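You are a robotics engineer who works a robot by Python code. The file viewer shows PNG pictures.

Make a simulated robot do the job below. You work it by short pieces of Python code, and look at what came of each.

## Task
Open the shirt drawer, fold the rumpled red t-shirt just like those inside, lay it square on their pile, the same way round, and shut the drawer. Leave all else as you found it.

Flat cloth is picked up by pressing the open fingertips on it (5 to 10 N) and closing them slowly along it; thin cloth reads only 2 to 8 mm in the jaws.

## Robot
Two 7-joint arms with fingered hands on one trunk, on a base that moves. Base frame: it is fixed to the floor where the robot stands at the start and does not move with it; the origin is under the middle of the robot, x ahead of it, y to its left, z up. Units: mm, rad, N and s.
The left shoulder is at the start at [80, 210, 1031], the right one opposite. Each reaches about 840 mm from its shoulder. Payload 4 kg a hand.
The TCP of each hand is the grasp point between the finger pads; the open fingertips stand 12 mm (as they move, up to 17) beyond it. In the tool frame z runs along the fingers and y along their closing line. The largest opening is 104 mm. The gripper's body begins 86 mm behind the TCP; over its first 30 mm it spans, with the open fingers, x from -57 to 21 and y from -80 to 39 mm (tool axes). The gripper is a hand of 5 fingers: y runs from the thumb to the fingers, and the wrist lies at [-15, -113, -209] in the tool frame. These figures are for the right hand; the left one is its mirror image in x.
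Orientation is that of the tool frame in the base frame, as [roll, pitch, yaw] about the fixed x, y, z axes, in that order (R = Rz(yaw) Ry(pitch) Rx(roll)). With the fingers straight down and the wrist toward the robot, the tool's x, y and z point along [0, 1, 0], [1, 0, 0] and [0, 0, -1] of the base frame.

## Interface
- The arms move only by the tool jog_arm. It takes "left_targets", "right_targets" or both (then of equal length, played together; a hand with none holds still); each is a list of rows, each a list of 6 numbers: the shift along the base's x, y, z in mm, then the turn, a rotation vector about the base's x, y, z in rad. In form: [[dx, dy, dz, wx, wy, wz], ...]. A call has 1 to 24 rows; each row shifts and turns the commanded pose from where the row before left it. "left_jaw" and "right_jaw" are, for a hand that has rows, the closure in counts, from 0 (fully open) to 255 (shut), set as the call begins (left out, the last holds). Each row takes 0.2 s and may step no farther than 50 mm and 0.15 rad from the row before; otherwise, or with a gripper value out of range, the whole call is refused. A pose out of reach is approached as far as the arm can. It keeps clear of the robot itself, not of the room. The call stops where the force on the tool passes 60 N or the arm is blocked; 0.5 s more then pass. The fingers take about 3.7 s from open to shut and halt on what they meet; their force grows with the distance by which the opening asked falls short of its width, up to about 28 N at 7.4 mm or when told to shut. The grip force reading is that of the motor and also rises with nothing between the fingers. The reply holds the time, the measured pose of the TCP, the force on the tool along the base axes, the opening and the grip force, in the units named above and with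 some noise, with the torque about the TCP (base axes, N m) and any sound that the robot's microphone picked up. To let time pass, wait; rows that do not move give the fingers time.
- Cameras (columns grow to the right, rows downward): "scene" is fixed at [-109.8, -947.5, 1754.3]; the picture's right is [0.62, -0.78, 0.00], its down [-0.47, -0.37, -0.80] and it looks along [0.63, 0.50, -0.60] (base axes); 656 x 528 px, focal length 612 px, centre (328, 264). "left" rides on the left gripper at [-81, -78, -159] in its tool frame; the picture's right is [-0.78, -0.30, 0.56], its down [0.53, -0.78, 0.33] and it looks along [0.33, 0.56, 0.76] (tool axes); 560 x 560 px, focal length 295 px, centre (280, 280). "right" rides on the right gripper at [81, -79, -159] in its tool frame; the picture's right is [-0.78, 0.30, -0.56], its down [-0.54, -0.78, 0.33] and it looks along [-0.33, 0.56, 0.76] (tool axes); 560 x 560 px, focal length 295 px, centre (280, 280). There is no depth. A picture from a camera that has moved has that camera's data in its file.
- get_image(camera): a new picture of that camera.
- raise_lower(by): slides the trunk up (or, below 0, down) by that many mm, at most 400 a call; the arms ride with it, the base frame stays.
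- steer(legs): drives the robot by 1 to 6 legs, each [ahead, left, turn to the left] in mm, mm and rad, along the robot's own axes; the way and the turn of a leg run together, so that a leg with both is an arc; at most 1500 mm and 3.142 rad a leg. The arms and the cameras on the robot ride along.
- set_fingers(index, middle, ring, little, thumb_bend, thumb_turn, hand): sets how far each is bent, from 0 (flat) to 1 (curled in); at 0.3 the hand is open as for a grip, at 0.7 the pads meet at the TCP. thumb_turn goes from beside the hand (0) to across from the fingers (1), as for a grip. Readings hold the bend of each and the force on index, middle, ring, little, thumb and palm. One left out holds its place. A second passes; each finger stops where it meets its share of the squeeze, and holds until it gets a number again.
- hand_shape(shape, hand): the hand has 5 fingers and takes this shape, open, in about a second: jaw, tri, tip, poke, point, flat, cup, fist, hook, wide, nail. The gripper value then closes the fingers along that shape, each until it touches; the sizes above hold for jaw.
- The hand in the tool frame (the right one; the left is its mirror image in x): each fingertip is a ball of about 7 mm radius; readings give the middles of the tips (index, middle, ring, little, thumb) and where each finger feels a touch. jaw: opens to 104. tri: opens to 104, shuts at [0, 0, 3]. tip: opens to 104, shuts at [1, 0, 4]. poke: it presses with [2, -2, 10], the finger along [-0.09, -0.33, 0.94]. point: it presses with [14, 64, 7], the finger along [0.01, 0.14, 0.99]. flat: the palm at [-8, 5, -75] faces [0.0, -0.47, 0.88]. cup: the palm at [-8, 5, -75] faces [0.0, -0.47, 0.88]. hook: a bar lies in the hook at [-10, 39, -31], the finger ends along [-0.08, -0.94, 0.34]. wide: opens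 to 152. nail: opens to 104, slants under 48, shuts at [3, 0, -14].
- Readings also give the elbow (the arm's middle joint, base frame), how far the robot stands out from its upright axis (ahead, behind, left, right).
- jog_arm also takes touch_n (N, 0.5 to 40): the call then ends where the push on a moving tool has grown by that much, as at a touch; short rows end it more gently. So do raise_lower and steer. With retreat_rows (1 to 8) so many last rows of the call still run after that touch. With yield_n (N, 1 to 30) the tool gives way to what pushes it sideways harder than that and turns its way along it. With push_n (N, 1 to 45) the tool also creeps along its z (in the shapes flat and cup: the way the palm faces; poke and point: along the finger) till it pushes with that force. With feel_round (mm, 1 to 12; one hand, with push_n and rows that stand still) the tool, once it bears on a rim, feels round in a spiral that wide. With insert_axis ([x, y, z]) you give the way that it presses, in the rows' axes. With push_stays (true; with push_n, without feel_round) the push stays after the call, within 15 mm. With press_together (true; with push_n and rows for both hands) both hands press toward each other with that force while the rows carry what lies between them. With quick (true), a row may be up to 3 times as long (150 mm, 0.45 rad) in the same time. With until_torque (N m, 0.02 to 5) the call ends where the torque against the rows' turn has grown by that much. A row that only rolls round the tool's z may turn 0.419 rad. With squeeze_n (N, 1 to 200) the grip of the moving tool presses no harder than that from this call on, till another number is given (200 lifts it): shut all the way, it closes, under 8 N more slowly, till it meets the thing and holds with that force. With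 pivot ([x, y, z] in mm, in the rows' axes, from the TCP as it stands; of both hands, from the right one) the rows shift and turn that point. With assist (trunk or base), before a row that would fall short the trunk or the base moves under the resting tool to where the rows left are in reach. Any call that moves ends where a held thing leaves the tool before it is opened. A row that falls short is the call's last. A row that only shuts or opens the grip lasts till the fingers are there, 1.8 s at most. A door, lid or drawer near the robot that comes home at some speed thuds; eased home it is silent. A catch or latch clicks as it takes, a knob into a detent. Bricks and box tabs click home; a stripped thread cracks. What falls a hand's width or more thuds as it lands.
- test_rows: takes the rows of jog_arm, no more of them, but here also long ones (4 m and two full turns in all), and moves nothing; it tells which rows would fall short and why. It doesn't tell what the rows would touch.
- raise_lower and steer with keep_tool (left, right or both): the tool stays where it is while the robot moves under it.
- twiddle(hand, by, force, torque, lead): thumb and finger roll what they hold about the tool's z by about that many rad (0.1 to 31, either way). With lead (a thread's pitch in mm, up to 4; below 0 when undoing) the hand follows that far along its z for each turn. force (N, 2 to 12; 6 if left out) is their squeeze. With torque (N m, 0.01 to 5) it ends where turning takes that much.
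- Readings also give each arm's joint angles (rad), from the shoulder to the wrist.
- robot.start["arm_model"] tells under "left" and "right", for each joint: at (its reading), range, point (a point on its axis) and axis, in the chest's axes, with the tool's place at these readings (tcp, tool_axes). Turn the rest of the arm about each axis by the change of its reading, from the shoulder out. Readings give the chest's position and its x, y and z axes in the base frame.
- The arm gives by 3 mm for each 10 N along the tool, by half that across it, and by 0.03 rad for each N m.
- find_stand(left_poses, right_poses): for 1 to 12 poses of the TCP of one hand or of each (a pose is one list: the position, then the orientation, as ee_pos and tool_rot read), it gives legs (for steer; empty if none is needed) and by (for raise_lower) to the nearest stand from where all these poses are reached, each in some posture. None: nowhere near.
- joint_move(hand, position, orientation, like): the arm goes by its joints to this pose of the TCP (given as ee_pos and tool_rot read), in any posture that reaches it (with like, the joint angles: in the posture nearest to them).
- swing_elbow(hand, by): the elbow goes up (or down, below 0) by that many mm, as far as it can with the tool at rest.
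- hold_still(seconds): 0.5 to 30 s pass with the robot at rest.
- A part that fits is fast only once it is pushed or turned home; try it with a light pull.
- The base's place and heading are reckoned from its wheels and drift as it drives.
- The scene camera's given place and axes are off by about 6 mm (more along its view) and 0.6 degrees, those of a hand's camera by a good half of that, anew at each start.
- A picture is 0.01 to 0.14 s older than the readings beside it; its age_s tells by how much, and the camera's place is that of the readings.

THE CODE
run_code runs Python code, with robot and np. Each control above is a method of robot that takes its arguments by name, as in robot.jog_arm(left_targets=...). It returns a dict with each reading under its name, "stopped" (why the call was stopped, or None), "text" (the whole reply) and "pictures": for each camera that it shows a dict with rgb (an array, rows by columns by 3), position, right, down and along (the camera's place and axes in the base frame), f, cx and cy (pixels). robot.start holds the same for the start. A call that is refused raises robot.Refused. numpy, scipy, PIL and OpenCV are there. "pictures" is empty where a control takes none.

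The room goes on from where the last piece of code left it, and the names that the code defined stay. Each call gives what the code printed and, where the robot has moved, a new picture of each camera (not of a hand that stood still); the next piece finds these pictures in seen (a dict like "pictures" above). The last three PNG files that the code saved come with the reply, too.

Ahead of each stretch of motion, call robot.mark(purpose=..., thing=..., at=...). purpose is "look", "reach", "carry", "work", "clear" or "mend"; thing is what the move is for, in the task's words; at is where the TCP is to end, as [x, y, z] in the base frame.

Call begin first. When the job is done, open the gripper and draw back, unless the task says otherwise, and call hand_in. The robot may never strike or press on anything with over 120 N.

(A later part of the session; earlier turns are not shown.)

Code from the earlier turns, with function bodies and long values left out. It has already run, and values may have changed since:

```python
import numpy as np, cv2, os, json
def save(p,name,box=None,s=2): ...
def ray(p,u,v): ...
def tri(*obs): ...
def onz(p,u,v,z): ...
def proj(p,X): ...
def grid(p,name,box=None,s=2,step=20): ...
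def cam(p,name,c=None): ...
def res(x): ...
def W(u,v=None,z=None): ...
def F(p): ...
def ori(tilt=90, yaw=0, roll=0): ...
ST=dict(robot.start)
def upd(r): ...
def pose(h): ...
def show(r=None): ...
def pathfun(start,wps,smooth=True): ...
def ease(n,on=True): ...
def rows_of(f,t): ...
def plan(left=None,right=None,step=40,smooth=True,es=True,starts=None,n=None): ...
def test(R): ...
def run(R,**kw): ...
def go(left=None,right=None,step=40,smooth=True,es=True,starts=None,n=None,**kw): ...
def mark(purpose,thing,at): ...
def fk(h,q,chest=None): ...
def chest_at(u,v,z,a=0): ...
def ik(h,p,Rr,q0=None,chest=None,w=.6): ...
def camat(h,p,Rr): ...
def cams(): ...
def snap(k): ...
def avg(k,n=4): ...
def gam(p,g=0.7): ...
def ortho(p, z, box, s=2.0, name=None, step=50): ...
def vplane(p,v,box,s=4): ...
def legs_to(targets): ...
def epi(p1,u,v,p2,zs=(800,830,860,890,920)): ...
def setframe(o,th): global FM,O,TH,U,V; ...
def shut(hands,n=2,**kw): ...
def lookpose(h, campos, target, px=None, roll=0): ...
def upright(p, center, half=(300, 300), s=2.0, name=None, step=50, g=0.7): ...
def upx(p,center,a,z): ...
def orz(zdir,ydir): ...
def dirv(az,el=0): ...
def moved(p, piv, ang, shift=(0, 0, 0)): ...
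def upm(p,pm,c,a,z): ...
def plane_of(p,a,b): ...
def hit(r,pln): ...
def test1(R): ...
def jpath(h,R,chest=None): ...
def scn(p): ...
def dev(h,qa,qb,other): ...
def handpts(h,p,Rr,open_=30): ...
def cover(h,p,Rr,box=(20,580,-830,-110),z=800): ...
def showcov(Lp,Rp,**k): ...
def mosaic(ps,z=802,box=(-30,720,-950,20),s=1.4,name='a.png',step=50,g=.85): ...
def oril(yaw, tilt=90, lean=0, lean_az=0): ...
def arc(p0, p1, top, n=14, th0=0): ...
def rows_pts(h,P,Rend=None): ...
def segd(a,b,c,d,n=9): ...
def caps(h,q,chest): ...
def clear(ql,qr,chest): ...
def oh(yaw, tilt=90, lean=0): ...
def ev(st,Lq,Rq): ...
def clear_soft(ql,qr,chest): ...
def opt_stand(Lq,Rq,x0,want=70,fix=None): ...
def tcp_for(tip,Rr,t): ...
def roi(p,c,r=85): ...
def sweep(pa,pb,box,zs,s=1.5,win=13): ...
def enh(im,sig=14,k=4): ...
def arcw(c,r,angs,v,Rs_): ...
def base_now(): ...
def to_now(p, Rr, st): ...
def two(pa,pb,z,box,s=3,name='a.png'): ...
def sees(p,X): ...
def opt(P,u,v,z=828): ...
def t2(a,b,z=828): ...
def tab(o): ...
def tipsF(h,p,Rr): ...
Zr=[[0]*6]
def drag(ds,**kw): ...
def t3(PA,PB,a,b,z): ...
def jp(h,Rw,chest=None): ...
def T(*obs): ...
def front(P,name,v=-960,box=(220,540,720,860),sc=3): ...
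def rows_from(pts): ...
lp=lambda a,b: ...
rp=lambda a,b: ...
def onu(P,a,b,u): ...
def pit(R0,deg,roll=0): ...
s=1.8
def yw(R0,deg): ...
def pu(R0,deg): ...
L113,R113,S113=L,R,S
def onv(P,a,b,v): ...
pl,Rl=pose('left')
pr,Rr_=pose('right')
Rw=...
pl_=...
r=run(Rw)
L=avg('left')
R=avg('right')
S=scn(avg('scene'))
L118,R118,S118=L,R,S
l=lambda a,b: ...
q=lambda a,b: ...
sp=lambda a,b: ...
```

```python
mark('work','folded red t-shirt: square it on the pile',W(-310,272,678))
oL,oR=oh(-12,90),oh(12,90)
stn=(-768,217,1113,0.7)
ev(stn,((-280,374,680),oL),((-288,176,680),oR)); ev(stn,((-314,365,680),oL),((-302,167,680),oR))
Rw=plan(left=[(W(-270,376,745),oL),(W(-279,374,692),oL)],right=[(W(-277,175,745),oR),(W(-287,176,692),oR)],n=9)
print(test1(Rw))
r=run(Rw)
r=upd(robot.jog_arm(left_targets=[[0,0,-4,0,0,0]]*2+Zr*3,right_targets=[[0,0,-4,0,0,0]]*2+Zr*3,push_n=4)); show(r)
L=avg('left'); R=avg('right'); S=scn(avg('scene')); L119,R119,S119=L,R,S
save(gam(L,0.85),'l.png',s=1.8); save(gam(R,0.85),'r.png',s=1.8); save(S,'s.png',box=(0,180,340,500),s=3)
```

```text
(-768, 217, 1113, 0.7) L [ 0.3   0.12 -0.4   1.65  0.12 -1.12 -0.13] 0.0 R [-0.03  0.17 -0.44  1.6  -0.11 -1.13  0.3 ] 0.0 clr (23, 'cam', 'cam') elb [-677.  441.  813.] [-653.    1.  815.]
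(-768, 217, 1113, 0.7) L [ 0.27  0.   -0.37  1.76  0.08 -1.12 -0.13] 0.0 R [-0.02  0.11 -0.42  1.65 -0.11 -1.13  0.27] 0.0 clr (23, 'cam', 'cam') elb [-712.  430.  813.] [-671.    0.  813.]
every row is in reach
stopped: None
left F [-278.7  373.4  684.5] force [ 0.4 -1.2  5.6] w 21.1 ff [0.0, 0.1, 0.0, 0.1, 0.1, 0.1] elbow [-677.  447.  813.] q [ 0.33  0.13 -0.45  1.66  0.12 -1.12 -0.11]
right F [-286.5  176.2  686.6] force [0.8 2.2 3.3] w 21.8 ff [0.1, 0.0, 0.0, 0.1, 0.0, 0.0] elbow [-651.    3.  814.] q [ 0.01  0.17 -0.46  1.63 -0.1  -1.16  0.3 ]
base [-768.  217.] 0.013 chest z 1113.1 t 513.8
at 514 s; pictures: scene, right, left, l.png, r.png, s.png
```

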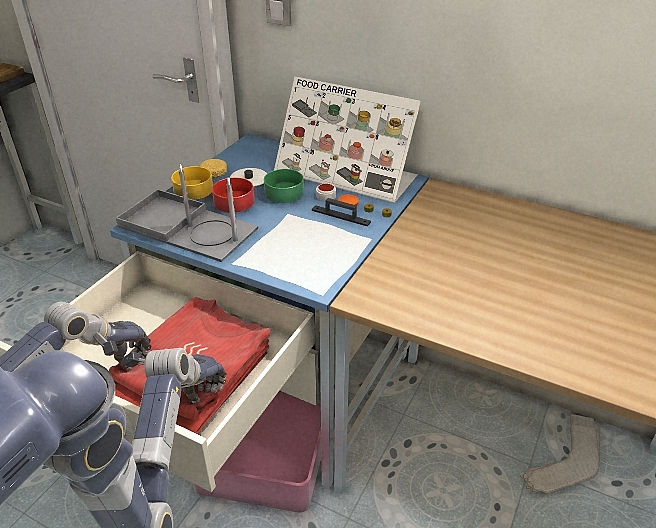

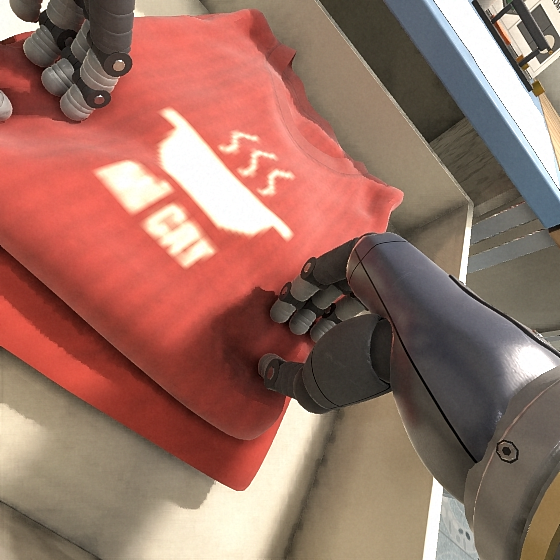

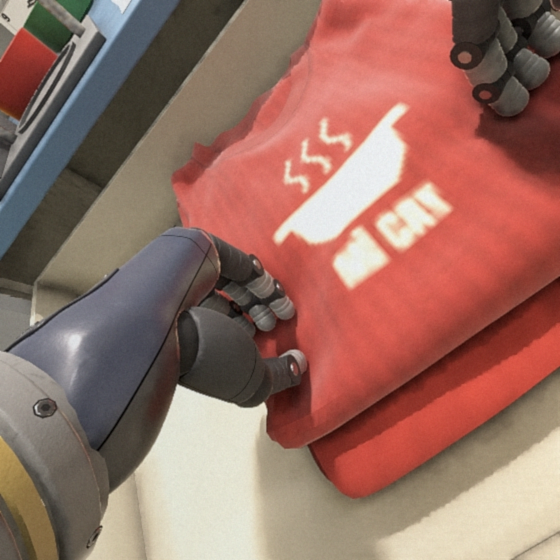

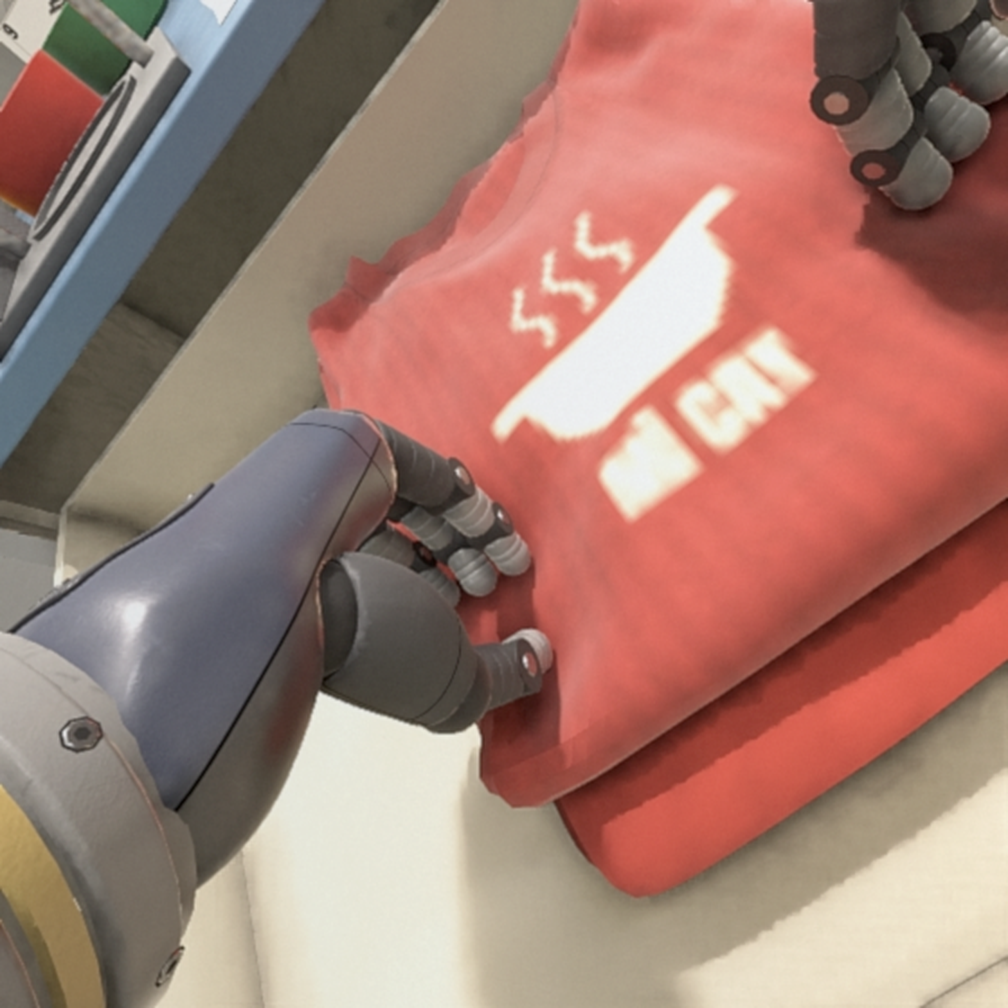

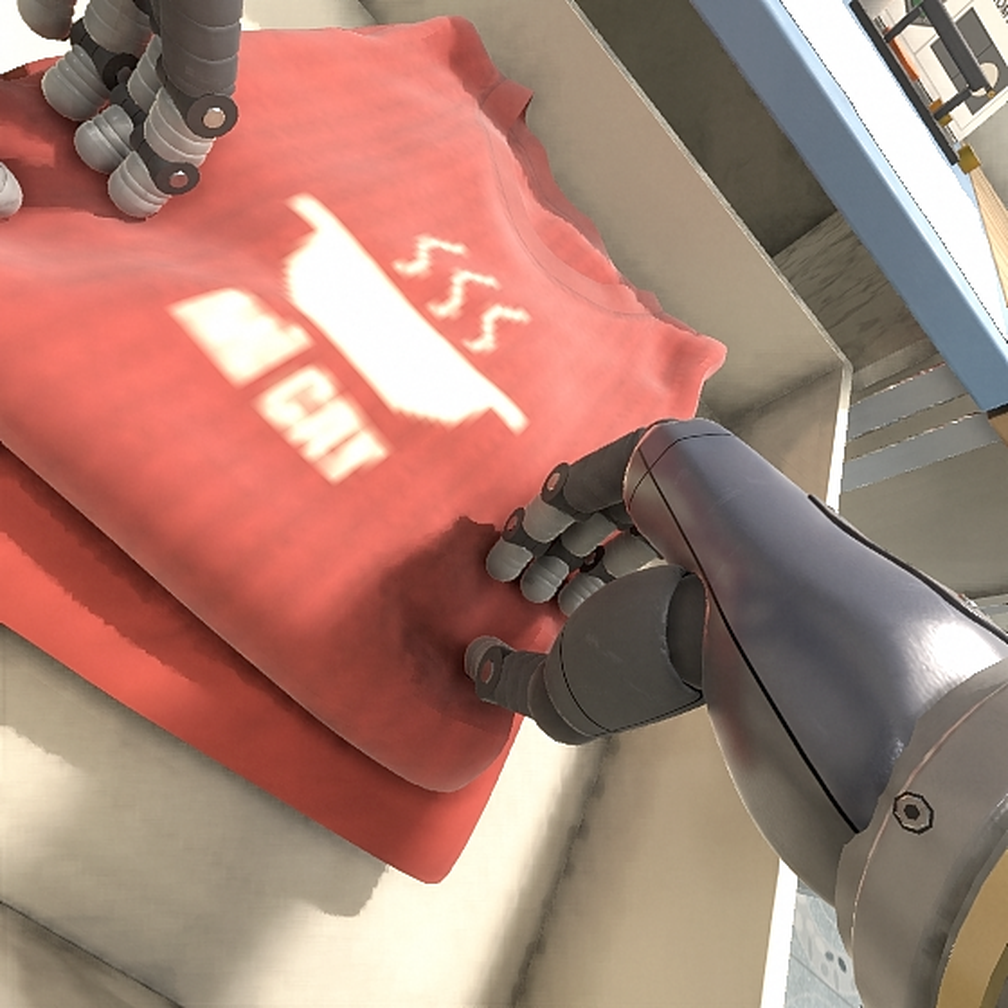

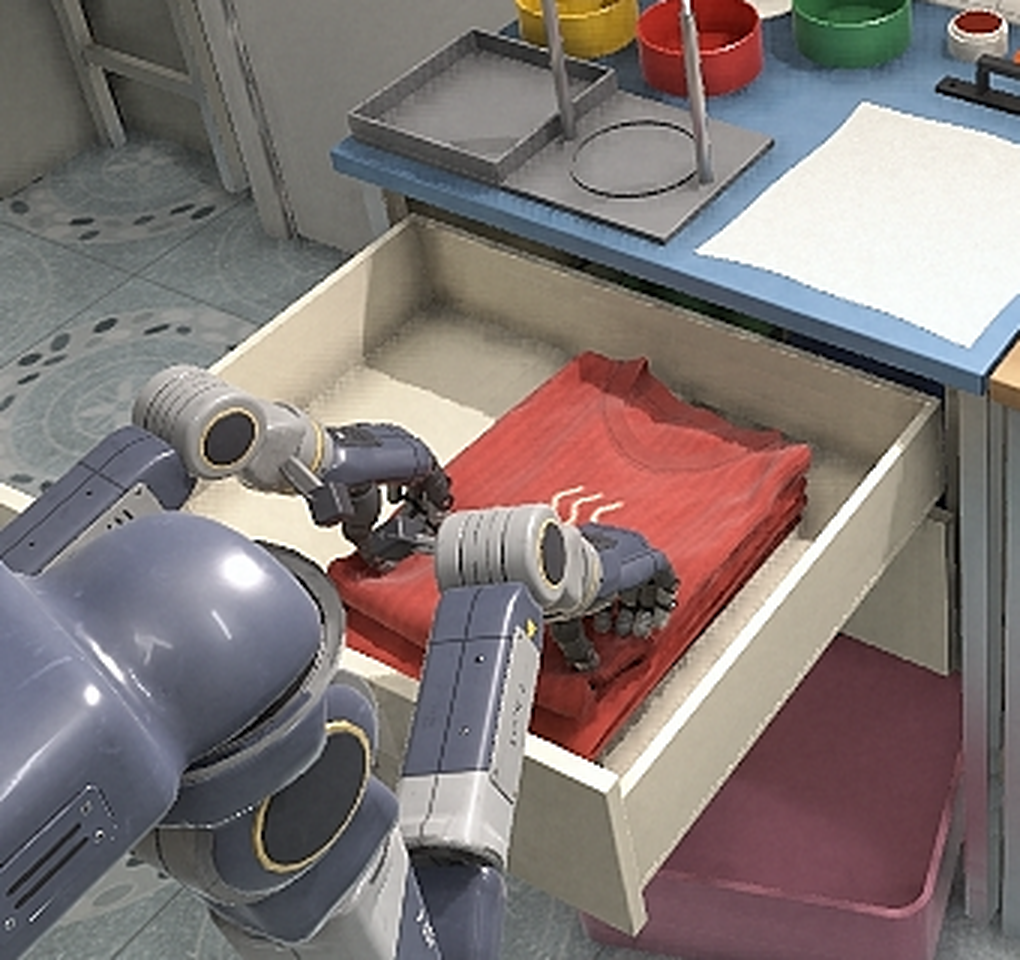

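```python
r=upd(robot.jog_arm(left_targets=rows_from([(0,0,0),(-4,-1,0),(-9,-2.5,0),(-14,-4,0)]),right_targets=rows_from([(0,0,0),(-2,-1,0),(-4,-2.5,0),(-7,-4,0)]))); show(r)
L=avg('left'); R=avg('right'); S=scn(avg('scene')); L120,R120,S120=L,R,S
two(L119,L120,668,(-400,-160,230,440),s=3,name='a.png')
two(R119,R120,668,(-400,-160,110,320),s=3,name='b.png')
two(S119,S120,680,(-200,40,90,440),s=2,name='c.png')
```

```text
stopped: None
left F [-291.   370.7  684.4] force [4.4 1.1 3.5] w 24.6 ff [0.1, 0.0, 0.0, 0.0, 0.1, 0.0] elbow [-690.  442.  813.] q [ 0.33  0.08 -0.45  1.71  0.1  -1.12 -0.12]
right F [-292.5  173.   686.3] force [2.7 3.2 2.4] w 23.0 ff [0.0, 0.0, 0.1, 0.0, 0.0, 0.0] elbow [-659.    3.  814.] q [ 0.02  0.14 -0.46  1.66 -0.11 -1.16  0.28]
base [-768.  217.] 0.013 chest z 1113.0 t 514.9
at 516 s; pictures: scene, right, left, a.png, b.png, c.png
```

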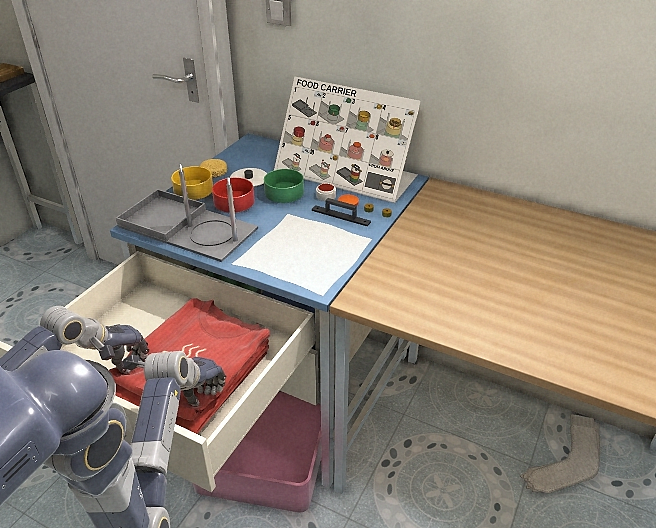

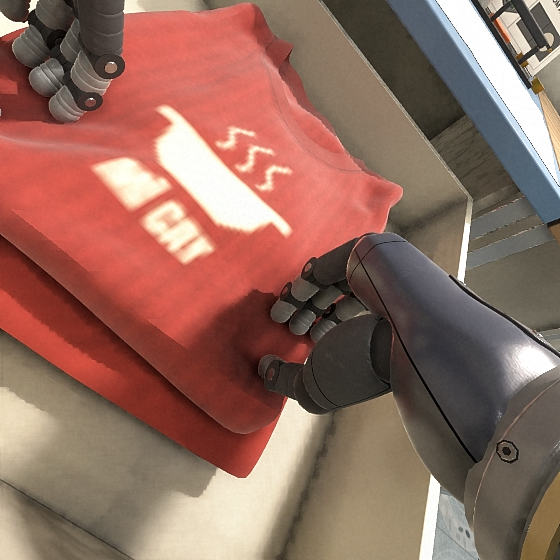

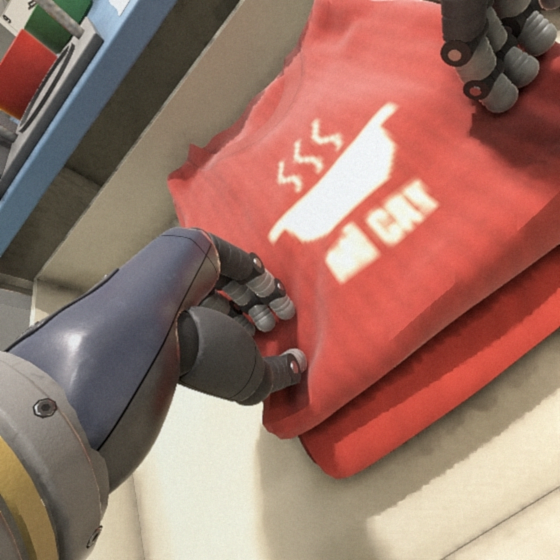

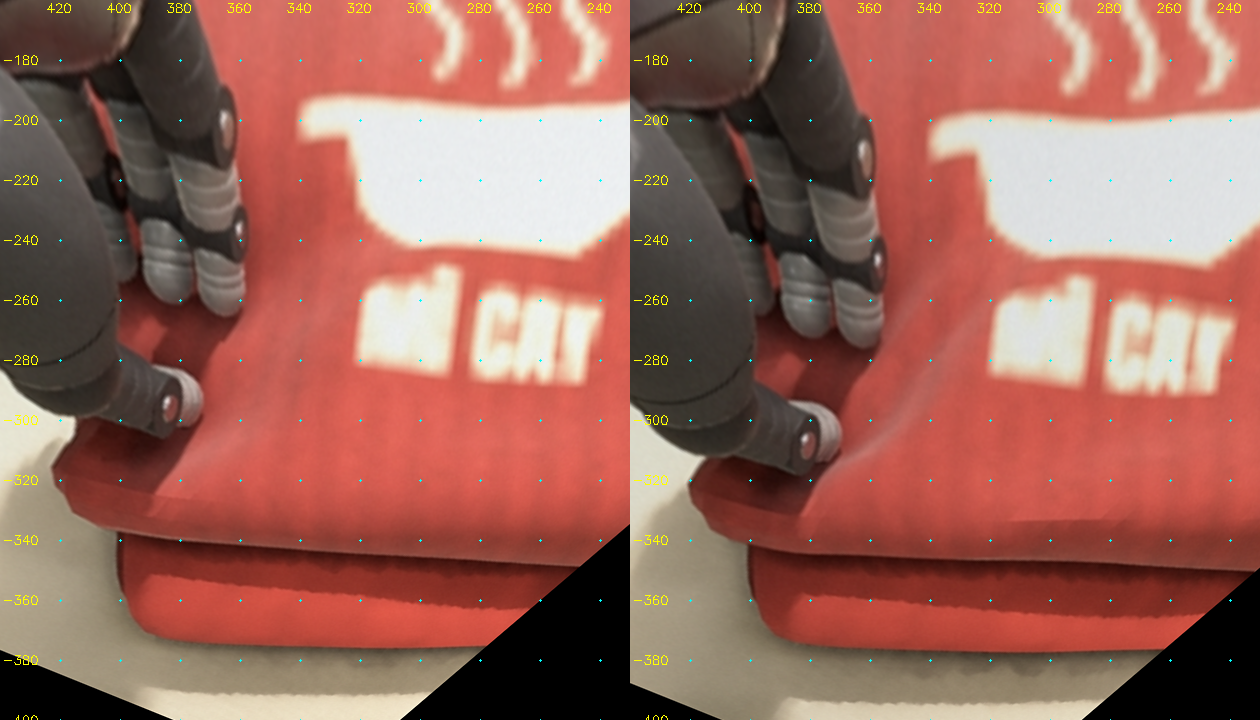

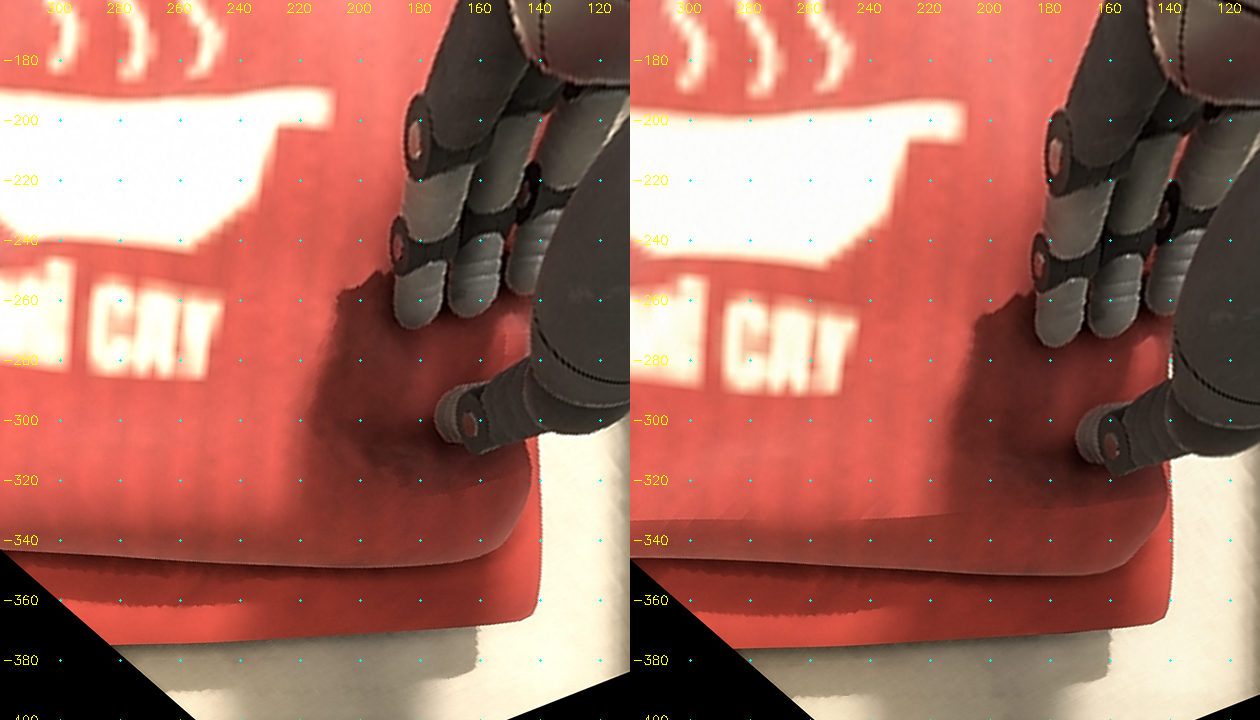

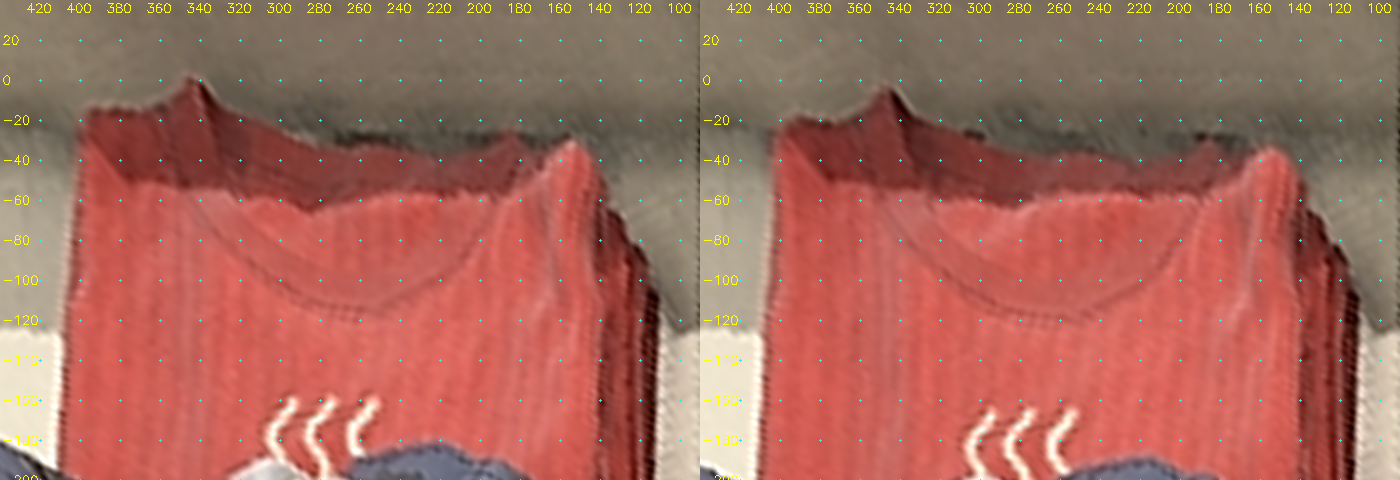

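```python
r=upd(robot.jog_arm(left_targets=rows_from([(0,0,0),(-4,-1,0),(-9,-2,0),(-14,-3,0)]),right_targets=rows_from([(0,0,0),(-2,-1,0),(-5,-2,0),(-8,-3,0)]))); show(r)
L=avg('left'); R=avg('right'); S=scn(avg('scene')); L121,R121,S121=L,R,S
two(L120,L121,668,(-400,-160,230,440),s=3,name='a.png')
two(R120,R121,668,(-400,-160,110,320),s=3,name='b.png')
two(S120,S121,680,(-200,40,90,440),s=2,name='c.png')
```

```text
stopped: None
left F [-305.1  367.3  684.7] force [4.5 1.  2.9] w 23.8 ff [0.0, 0.0, 0.0, 0.1, 0.0, 0.1] elbow [-704.  437.  813.] q [ 0.33  0.03 -0.45  1.75  0.08 -1.12 -0.12]
right F [-300.7  169.6  686.2] force [2.8 2.8 2. ] w 22.6 ff [0.1, 0.1, 0.1, 0.1, 0.0, 0.0] elbow [-668.    3.  813.] q [ 0.02  0.11 -0.46  1.68 -0.12 -1.16  0.27]
base [-768.  217.] 0.013 chest z 1113.0 t 516.9
at 517 s; pictures: scene, right, left, a.png, b.png, c.png
```

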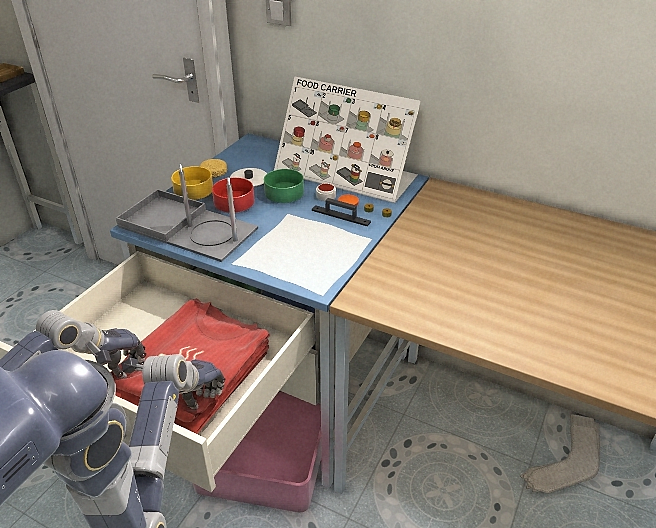

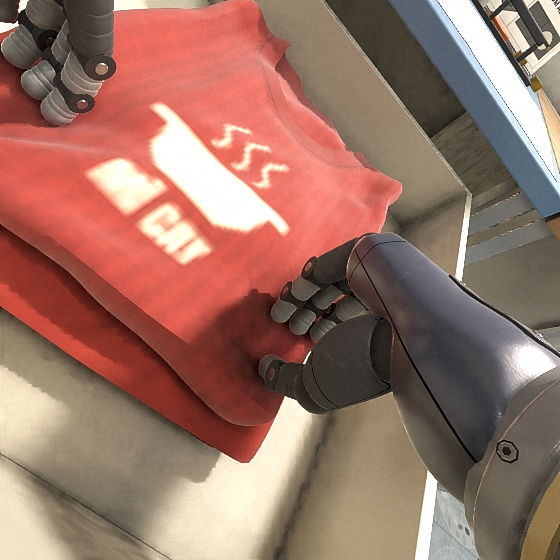

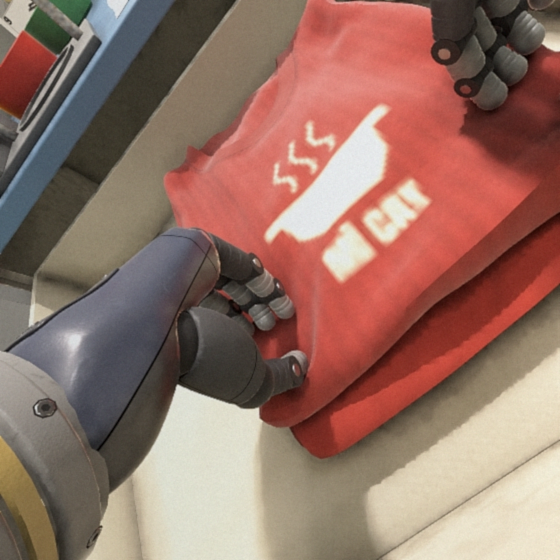

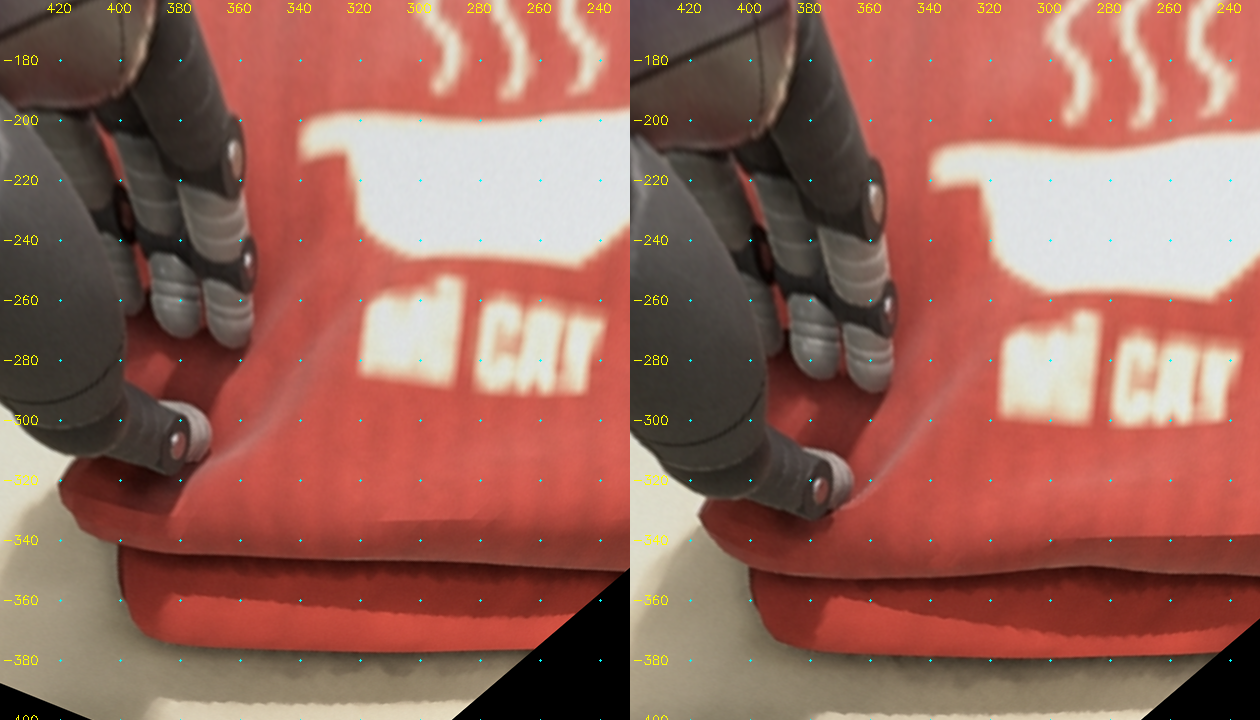

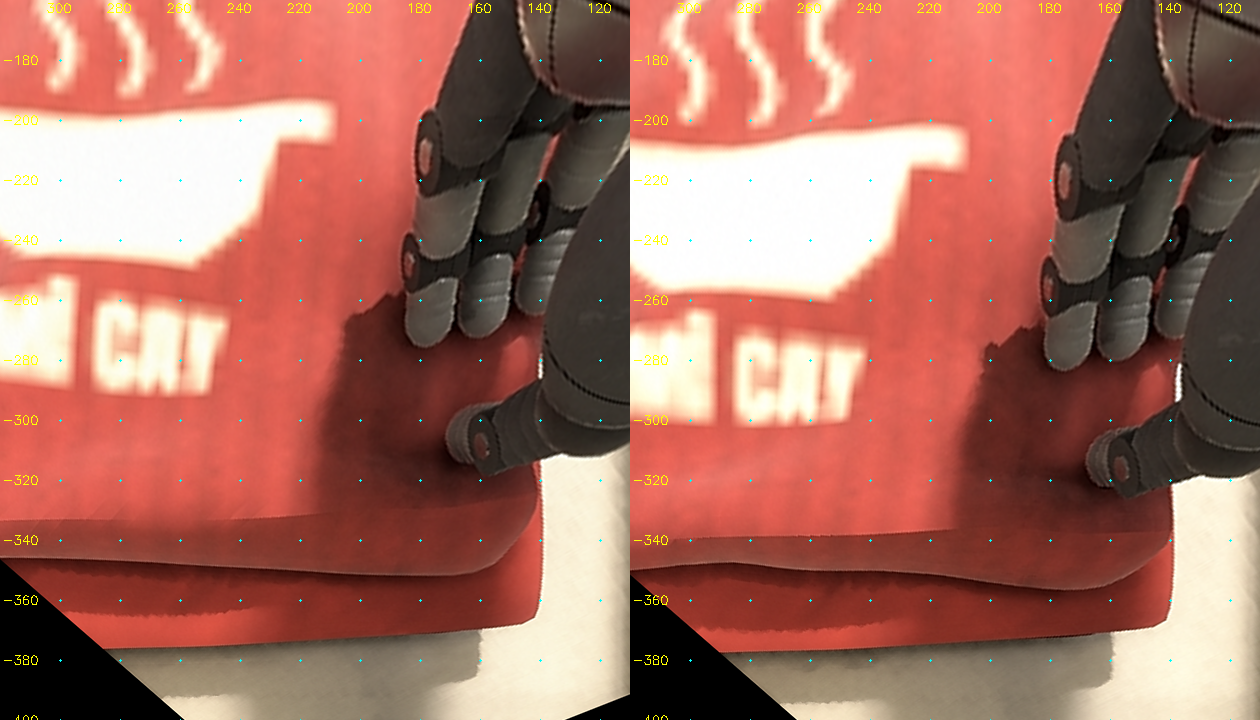

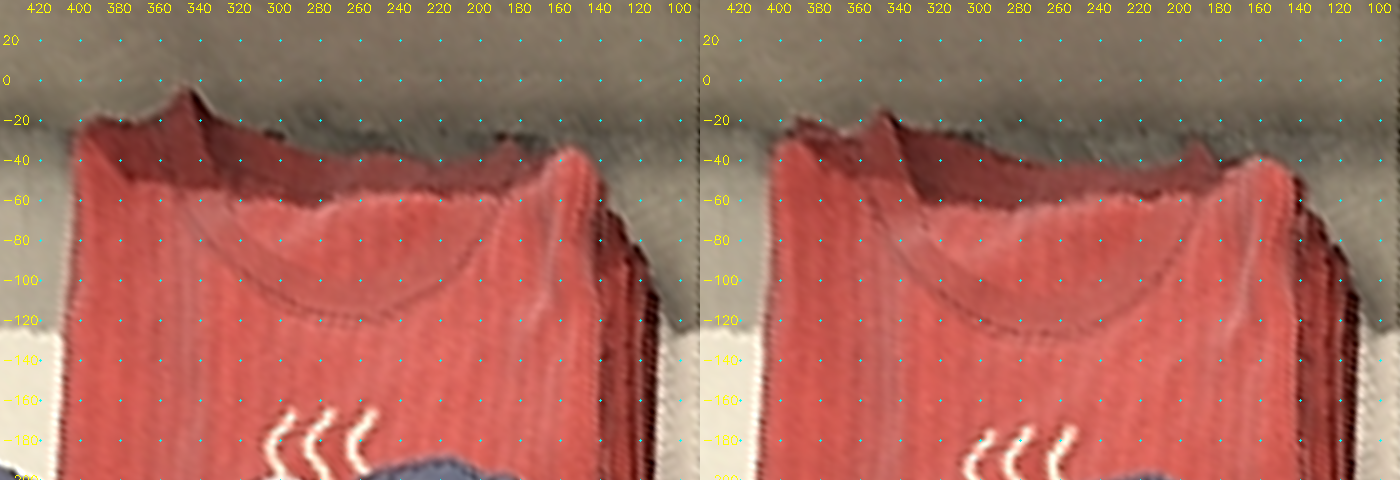

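```python
mark('clear','folded red t-shirt',W(-250,272,900))
Rw=plan(left=[(W(-304,367,730),oL),(W(-255,380,900),oh(-12,92))],right=[(W(-300,170,730),oR),(W(-255,165,900),oh(12,92))],n=9)
print(test1(Rw))
r=run(Rw); show(r)
L=avg('left'); R=avg('right'); S=scn(avg('scene')); L122,R122,S122=L,R,S
mosaic([L,R],682,box=(-420,40,80,470),s=2.2,name='a.png',step=20)
save(gam(R,0.85),'r.png',s=1.8); save(S,'s.png',box=(60,250,330,460),s=3.8)
```

```text
every row is in reach
stopped: None
left F [-256.7  379.7  897.3] force [-0.1  0.4 -1.4] w 24.2 ff [0.0, 0.0, 0.1, 0.0, 0.1, 0.0] elbow [-524.  480.  869.] q [ 0.22  0.68 -0.36  1.83  0.29 -1.85  0.08]
right F [-255.7  165.2  899. ] force [ 2.   2.4 -1.9] w 21.1 ff [0.1, 0.0, 0.1, 0.0, 0.1, 0.0] elbow [-503.   18.  873.] q [-0.05  0.71 -0.35  1.79  0.11 -1.85  0.27]
base [-768.  217.] 0.013 chest z 1113.0 t 519.2
at 519 s; pictures: scene, right, left, a.png, r.png, s.png
```

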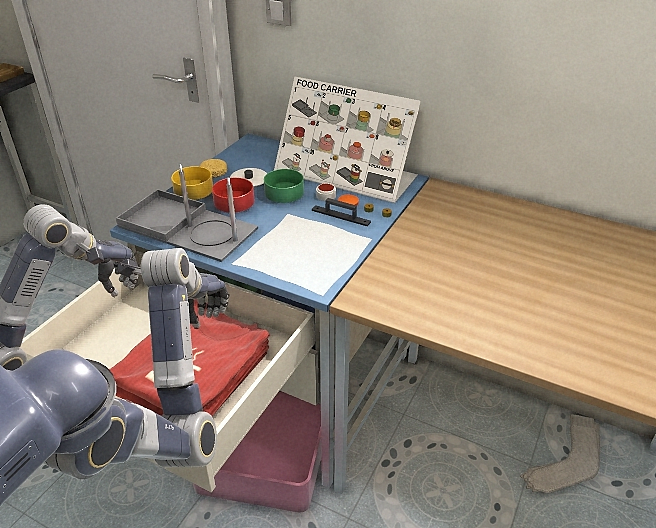

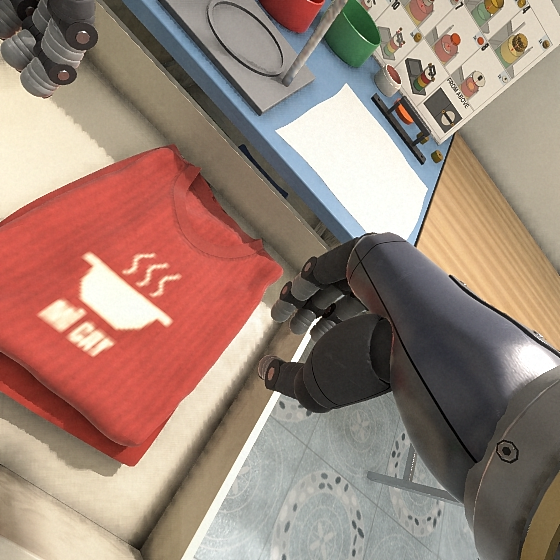

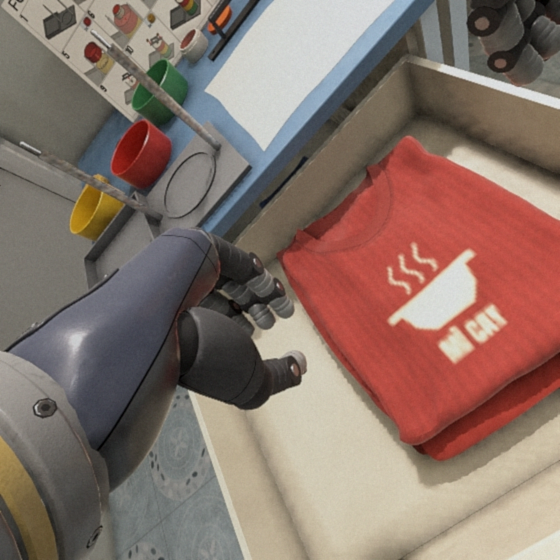

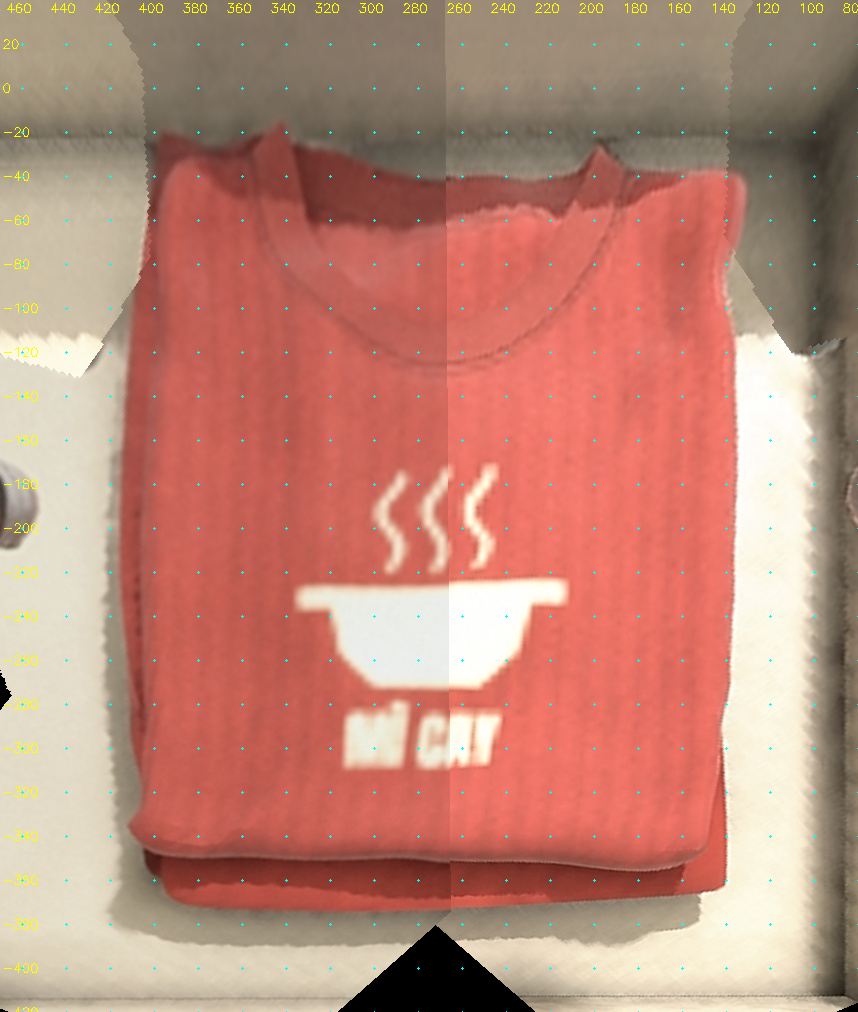

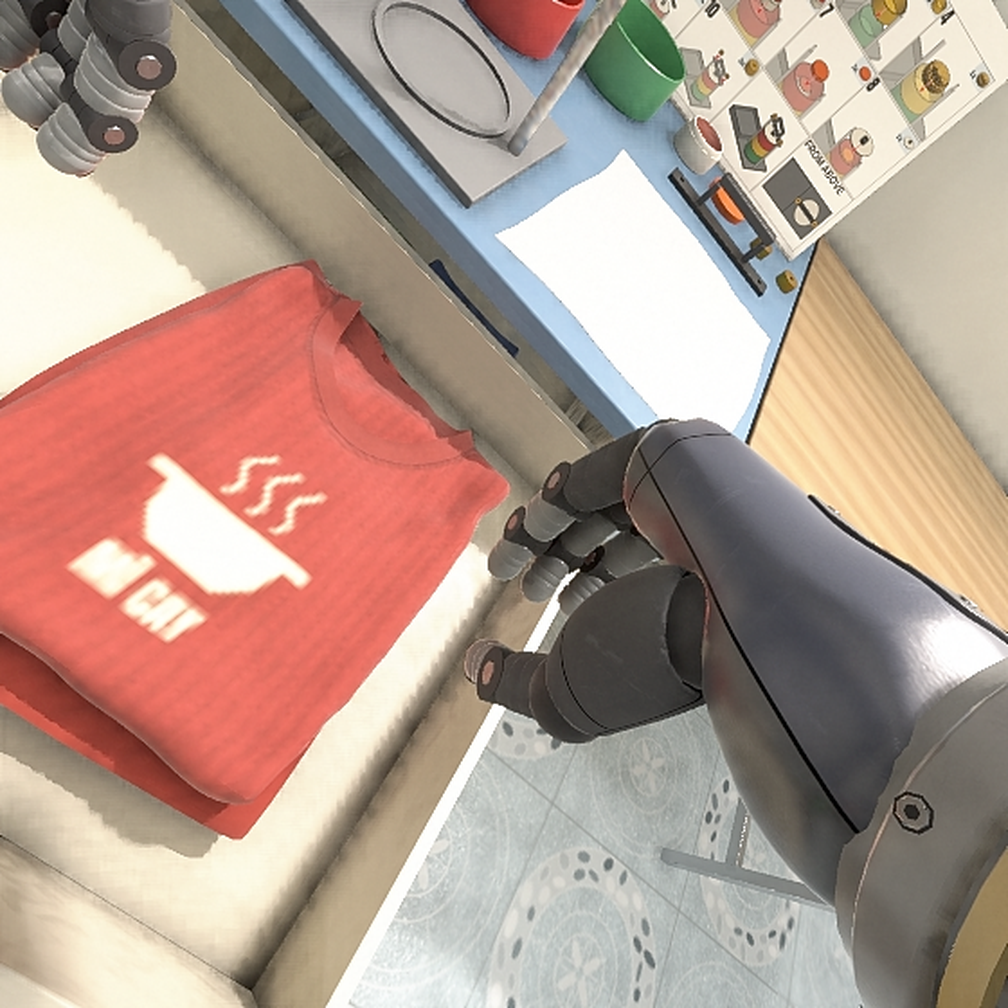

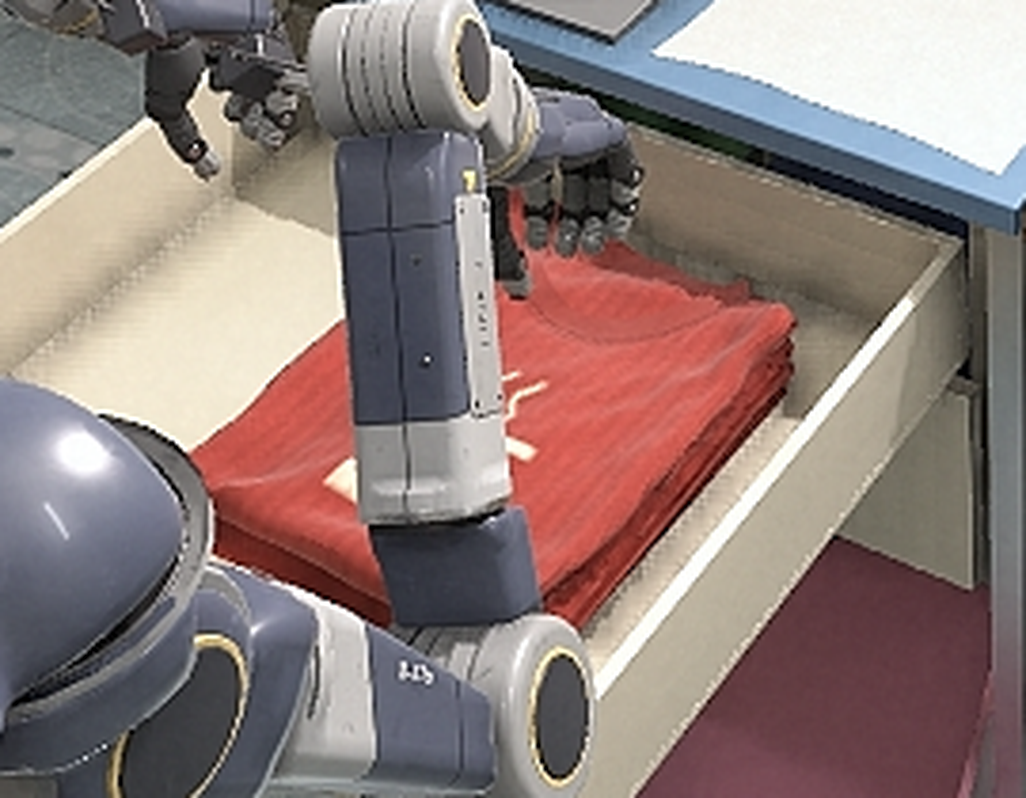

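```python
print('bar R end',T((L113,965/s,897/s),(R113,100/s,872/s)),T((S113,335/3,180+798/3),(R113,100/s,872/s)),'bar L end',T((L113,714/s,972/s),(S113,172/3,180+717/3)))
print('post R foot',T((L113,916/s,825/s),(R113,150/s,812/s)),'post L foot',T((L113,690/s,903/s),(S113,212/3,180+682/3)))
for cz in (1113,1050,1000):
    st=(-768,217,cz,0.7)
    Rq=((-400,20,cz-190),oh(5,85))
    ev(st,((-510,350,790),oh(-5,65)),Rq)
    ev(st,((-478,350,660),oh(0,55)),Rq)
    ev(st,((-250,350,660),oh(0,50)),Rq)
    ev(st,((-15,350,660),oh(0,45)),Rq)
```

```text
bar R end [-477.1  264.1  682.7] [-478.2  267.1  663.2] bar L end [-480.   424.5  663.9]
post R foot [-439.1  262.7  665.4] post L foot [-442.2  423.2  663.7]
(-768, 217, 1113, 0.7) L [-0.74 -1.04 -0.23  2.37 -1.29 -0.8   1.39] 0.0 R [ 0.95  0.6  -0.92  2.47  0.52 -1.99  0.41] 0.0 clr (250, 'cam', 'cam') elb [-889.  610.  977.] [-606. -129.  858.]
(-768, 217, 1113, 0.7) L [ 0.17 -0.89 -0.23  1.75  0.07  0.38 -0.24] 0.0 R [ 0.95  0.6  -0.92  2.47  0.52 -1.99  0.41] 0.0 clr (314, 'up', 'cam') elb [-935.  389.  940.] [-606. -129.  858.]
(-768, 217, 1113, 0.7) L [ 0.83 -0.25 -0.83  1.4   0.17  0.11 -0.35] 0.0 R [ 0.95  0.6  -0.92  2.47  0.52 -1.99  0.41] 0.0 clr (276, 'cam', 'hand') elb [-761.  373.  826.] [-606. -129.  858.]
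(-768, 217, 1113, 0.7) L [-0.14  0.79 -0.14  0.14  0.43  0.51 -0.25] 0.0 R [ 0.95  0.6  -0.92  2.47  0.52 -1.99  0.41] 0.0 clr (269, 'up', 'cam') elb [-494.  405.  889.] [-606. -129.  858.]
(-768, 217, 1050, 0.7) L [-0.62 -1.09 -0.36  2.55 -1.3  -0.79  1.19] 8.7 R [ 0.95  0.6  -0.92  2.47  0.52 -1.99  0.41] 0.0 clr (221, 'cam', 'cam') elb [-915.  590.  929.] [-606. -129.  795.]
(-768, 217, 1050, 0.7) L [ 0.18 -1.02 -0.26  2.    0.04  0.26 -0.27] 0.0 R [ 0.95  0.6  -0.92  2.47  0.52 -1.99  0.41] 0.0 clr (297, 'cam', 'cam') elb [-954.  381.  910.] [-606. -129.  795.]
(-768, 217, 1050, 0.7) L [ 0.85 -0.31 -0.85  1.64 -0.17 -0.09 -0.06] 0.0 R [ 0.95  0.6  -0.92  2.47  0.52 -1.99  0.41] 0.0 clr (239, 'cam', 'hand') elb [-771.  359.  768.] [-606. -129.  795.]
(-768, 217, 1050, 0.7) L [-0.25  0.64  0.25  0.64  0.29  0.18 -0.43] 0.0 R [ 0.95  0.6  -0.92  2.47  0.52 -1.99  0.41] 0.0 clr (269, 'up', 'cam') elb [-535.  385.  798.] [-606. -129.  795.]
(-768, 217, 1000, 0.7) L [-0.4  -1.13 -0.67  2.55 -1.61 -0.78  1.15] 44.5 R [ 0.95  0.6  -0.92  2.47  0.52 -1.99  0.41] 0.0 clr (202, 'cam', 'cam') elb [-946.  543.  887.] [-606. -129.  745.]
(-768, 217, 1000, 0.7) L [ 0.2  -1.12 -0.29  2.18  0.02  0.17 -0.29] 0.0 R [ 0.95  0.6  -0.92  2.47  0.52 -1.99  0.41] 0.0 clr (260, 'cam', 'cam') elb [-966.  374.  887.] [-606. -129.  745.]
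(-768, 217, 1000, 0.7) L [ 0.36 -0.2  -0.54  1.8  -0.6  -0.33  0.51] 0.0 R [ 0.95  0.6  -0.92  2.47  0.52 -1.99  0.41] 0.0 clr (216, 'cam', 'hand') elb [-766.  410.  709.] [-606. -129.  745.]
(-768, 217, 1000, 0.7) L [ 0.18  0.68 -0.73  0.85 -1.16 -0.34  1.65] 0.0 R [ 0.95  0.6  -0.92  2.47  0.52 -1.99  0.41] 0.0 clr (288, 'cam', 'hand') elb [-522.  474.  757.] [-606. -129.  745.]
at 519 s; pictures: none, as the robot has not moved
```

```python
st=(-898,222,1113,0.9)
Rq=((-470,0,890),oh(8,80))
ev(st,((-510,350,800),oh(-3,78)),Rq)
ev(st,((-480,345,661),oh(1,70)),Rq)
st=(-660,226,1113,0.9)
ev(st,((-242,349,661),oh(1,70)),((-232,4,890),oh(8,80)))
ev(st,((-15,353,660),oh(1,62)),((-232,4,890),oh(8,80)))
P_=handpts('left',W(-480,345,661),oh(1,70),30)
print(type(P_), np.shape(P_) if not isinstance(P_,dict) else P_.keys())
print(ST['left_fingertips'])
```

```text
(-898, 222, 1113, 0.9) L [ 0.07 -0.25 -0.39  2.27 -0.26 -1.2   0.18] 0.0 R [ 0.33  0.25 -0.08  2.29  0.29 -1.74 -0.19] 0.0 clr (183, 'cam', 'cam') elb [-915.  432.  827.] [-765.   -5.  818.]
(-898, 222, 1113, 0.9) L [ 0.27 -0.4  -0.46  1.78 -0.53 -0.46  0.43] 0.0 R [ 0.33  0.25 -0.08  2.29  0.29 -1.74 -0.19] 0.0 clr (237, 'cam', 'up') elb [-954.  404.  844.] [-765.   -5.  818.]
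(-660, 226, 1113, 0.9) L [ 0.27 -0.4  -0.46  1.78 -0.53 -0.46  0.43] 0.0 R [ 0.33  0.25 -0.08  2.29  0.29 -1.74 -0.19] 0.0 clr (237, 'cam', 'up') elb [-716.  408.  844.] [-527.   -1.  818.]
(-660, 226, 1113, 0.9) L [-0.02  0.34 -0.29  1.06 -0.65 -0.37  0.84] 0.0 R [ 0.33  0.25 -0.08  2.29  0.29 -1.74 -0.19] 0.0 clr (258, 'cam', 'hand') elb [-502.  443.  824.] [-527.   -1.  818.]
<class 'numpy.ndarray'> (11, 3)
[[-6.2, 18.3, 3.7], [11.3, 19.2, 4.1], [27.9, 18.9, -0.5], [42.6, 21.2, -12.2], [-0.2, -19.4, 3.4]]
at 519 s; pictures: none, as the robot has not moved
```

```python
mark('reach','shirt drawer handle',W(-480,345,661))
r=upd(robot.steer(legs=legs_to([(-898,221,0.016)]))); show(r); print(r.get('cut short'))
Rw=plan(left=[(W(-480,362,850),oh(-6,84)),(W(-512,349,775),oh(-1,74)),(W(-498,346,712),oh(1,70))],n=9)
print(test1(Rw))
pl,Rl=pose('left')
for a in Rw['left']: pl=pl+np.array(a[:3]); print(F(pl).round(),end=' ')
```

```text
stopped: None
left F [-385.6  383.8  898.2] force [ 1.2 -0.1 -2.6] w 24.2 ff [0.1, 0.1, 0.0, 0.0, 0.0, 0.1] elbow [-651.  483.  869.] q [ 0.22  0.69 -0.36  1.83  0.29 -1.85  0.08]
right F [-383.4  169.2  899.9] force [ 1.3  2.1 -0.9] w 21.1 ff [0.0, 0.0, 0.1, 0.0, 0.0, 0.1] elbow [-629.   21.  873.] q [-0.05  0.71 -0.35  1.79  0.11 -1.85  0.27]
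base [-891.  224.] 0.019 chest z 1113.1 t 520.9
None
every row is in reach
[-400.  381.  895.] [-427.  375.  886.] [-458.  368.  870.] [-481.  362.  849.] [-500.  355.  820.] [-511.  350.  785.] [-510.  347.  751.] [-503.  346.  724.] [-498.  346.  712.]
at 521 s; pictures: scene, right, left
```

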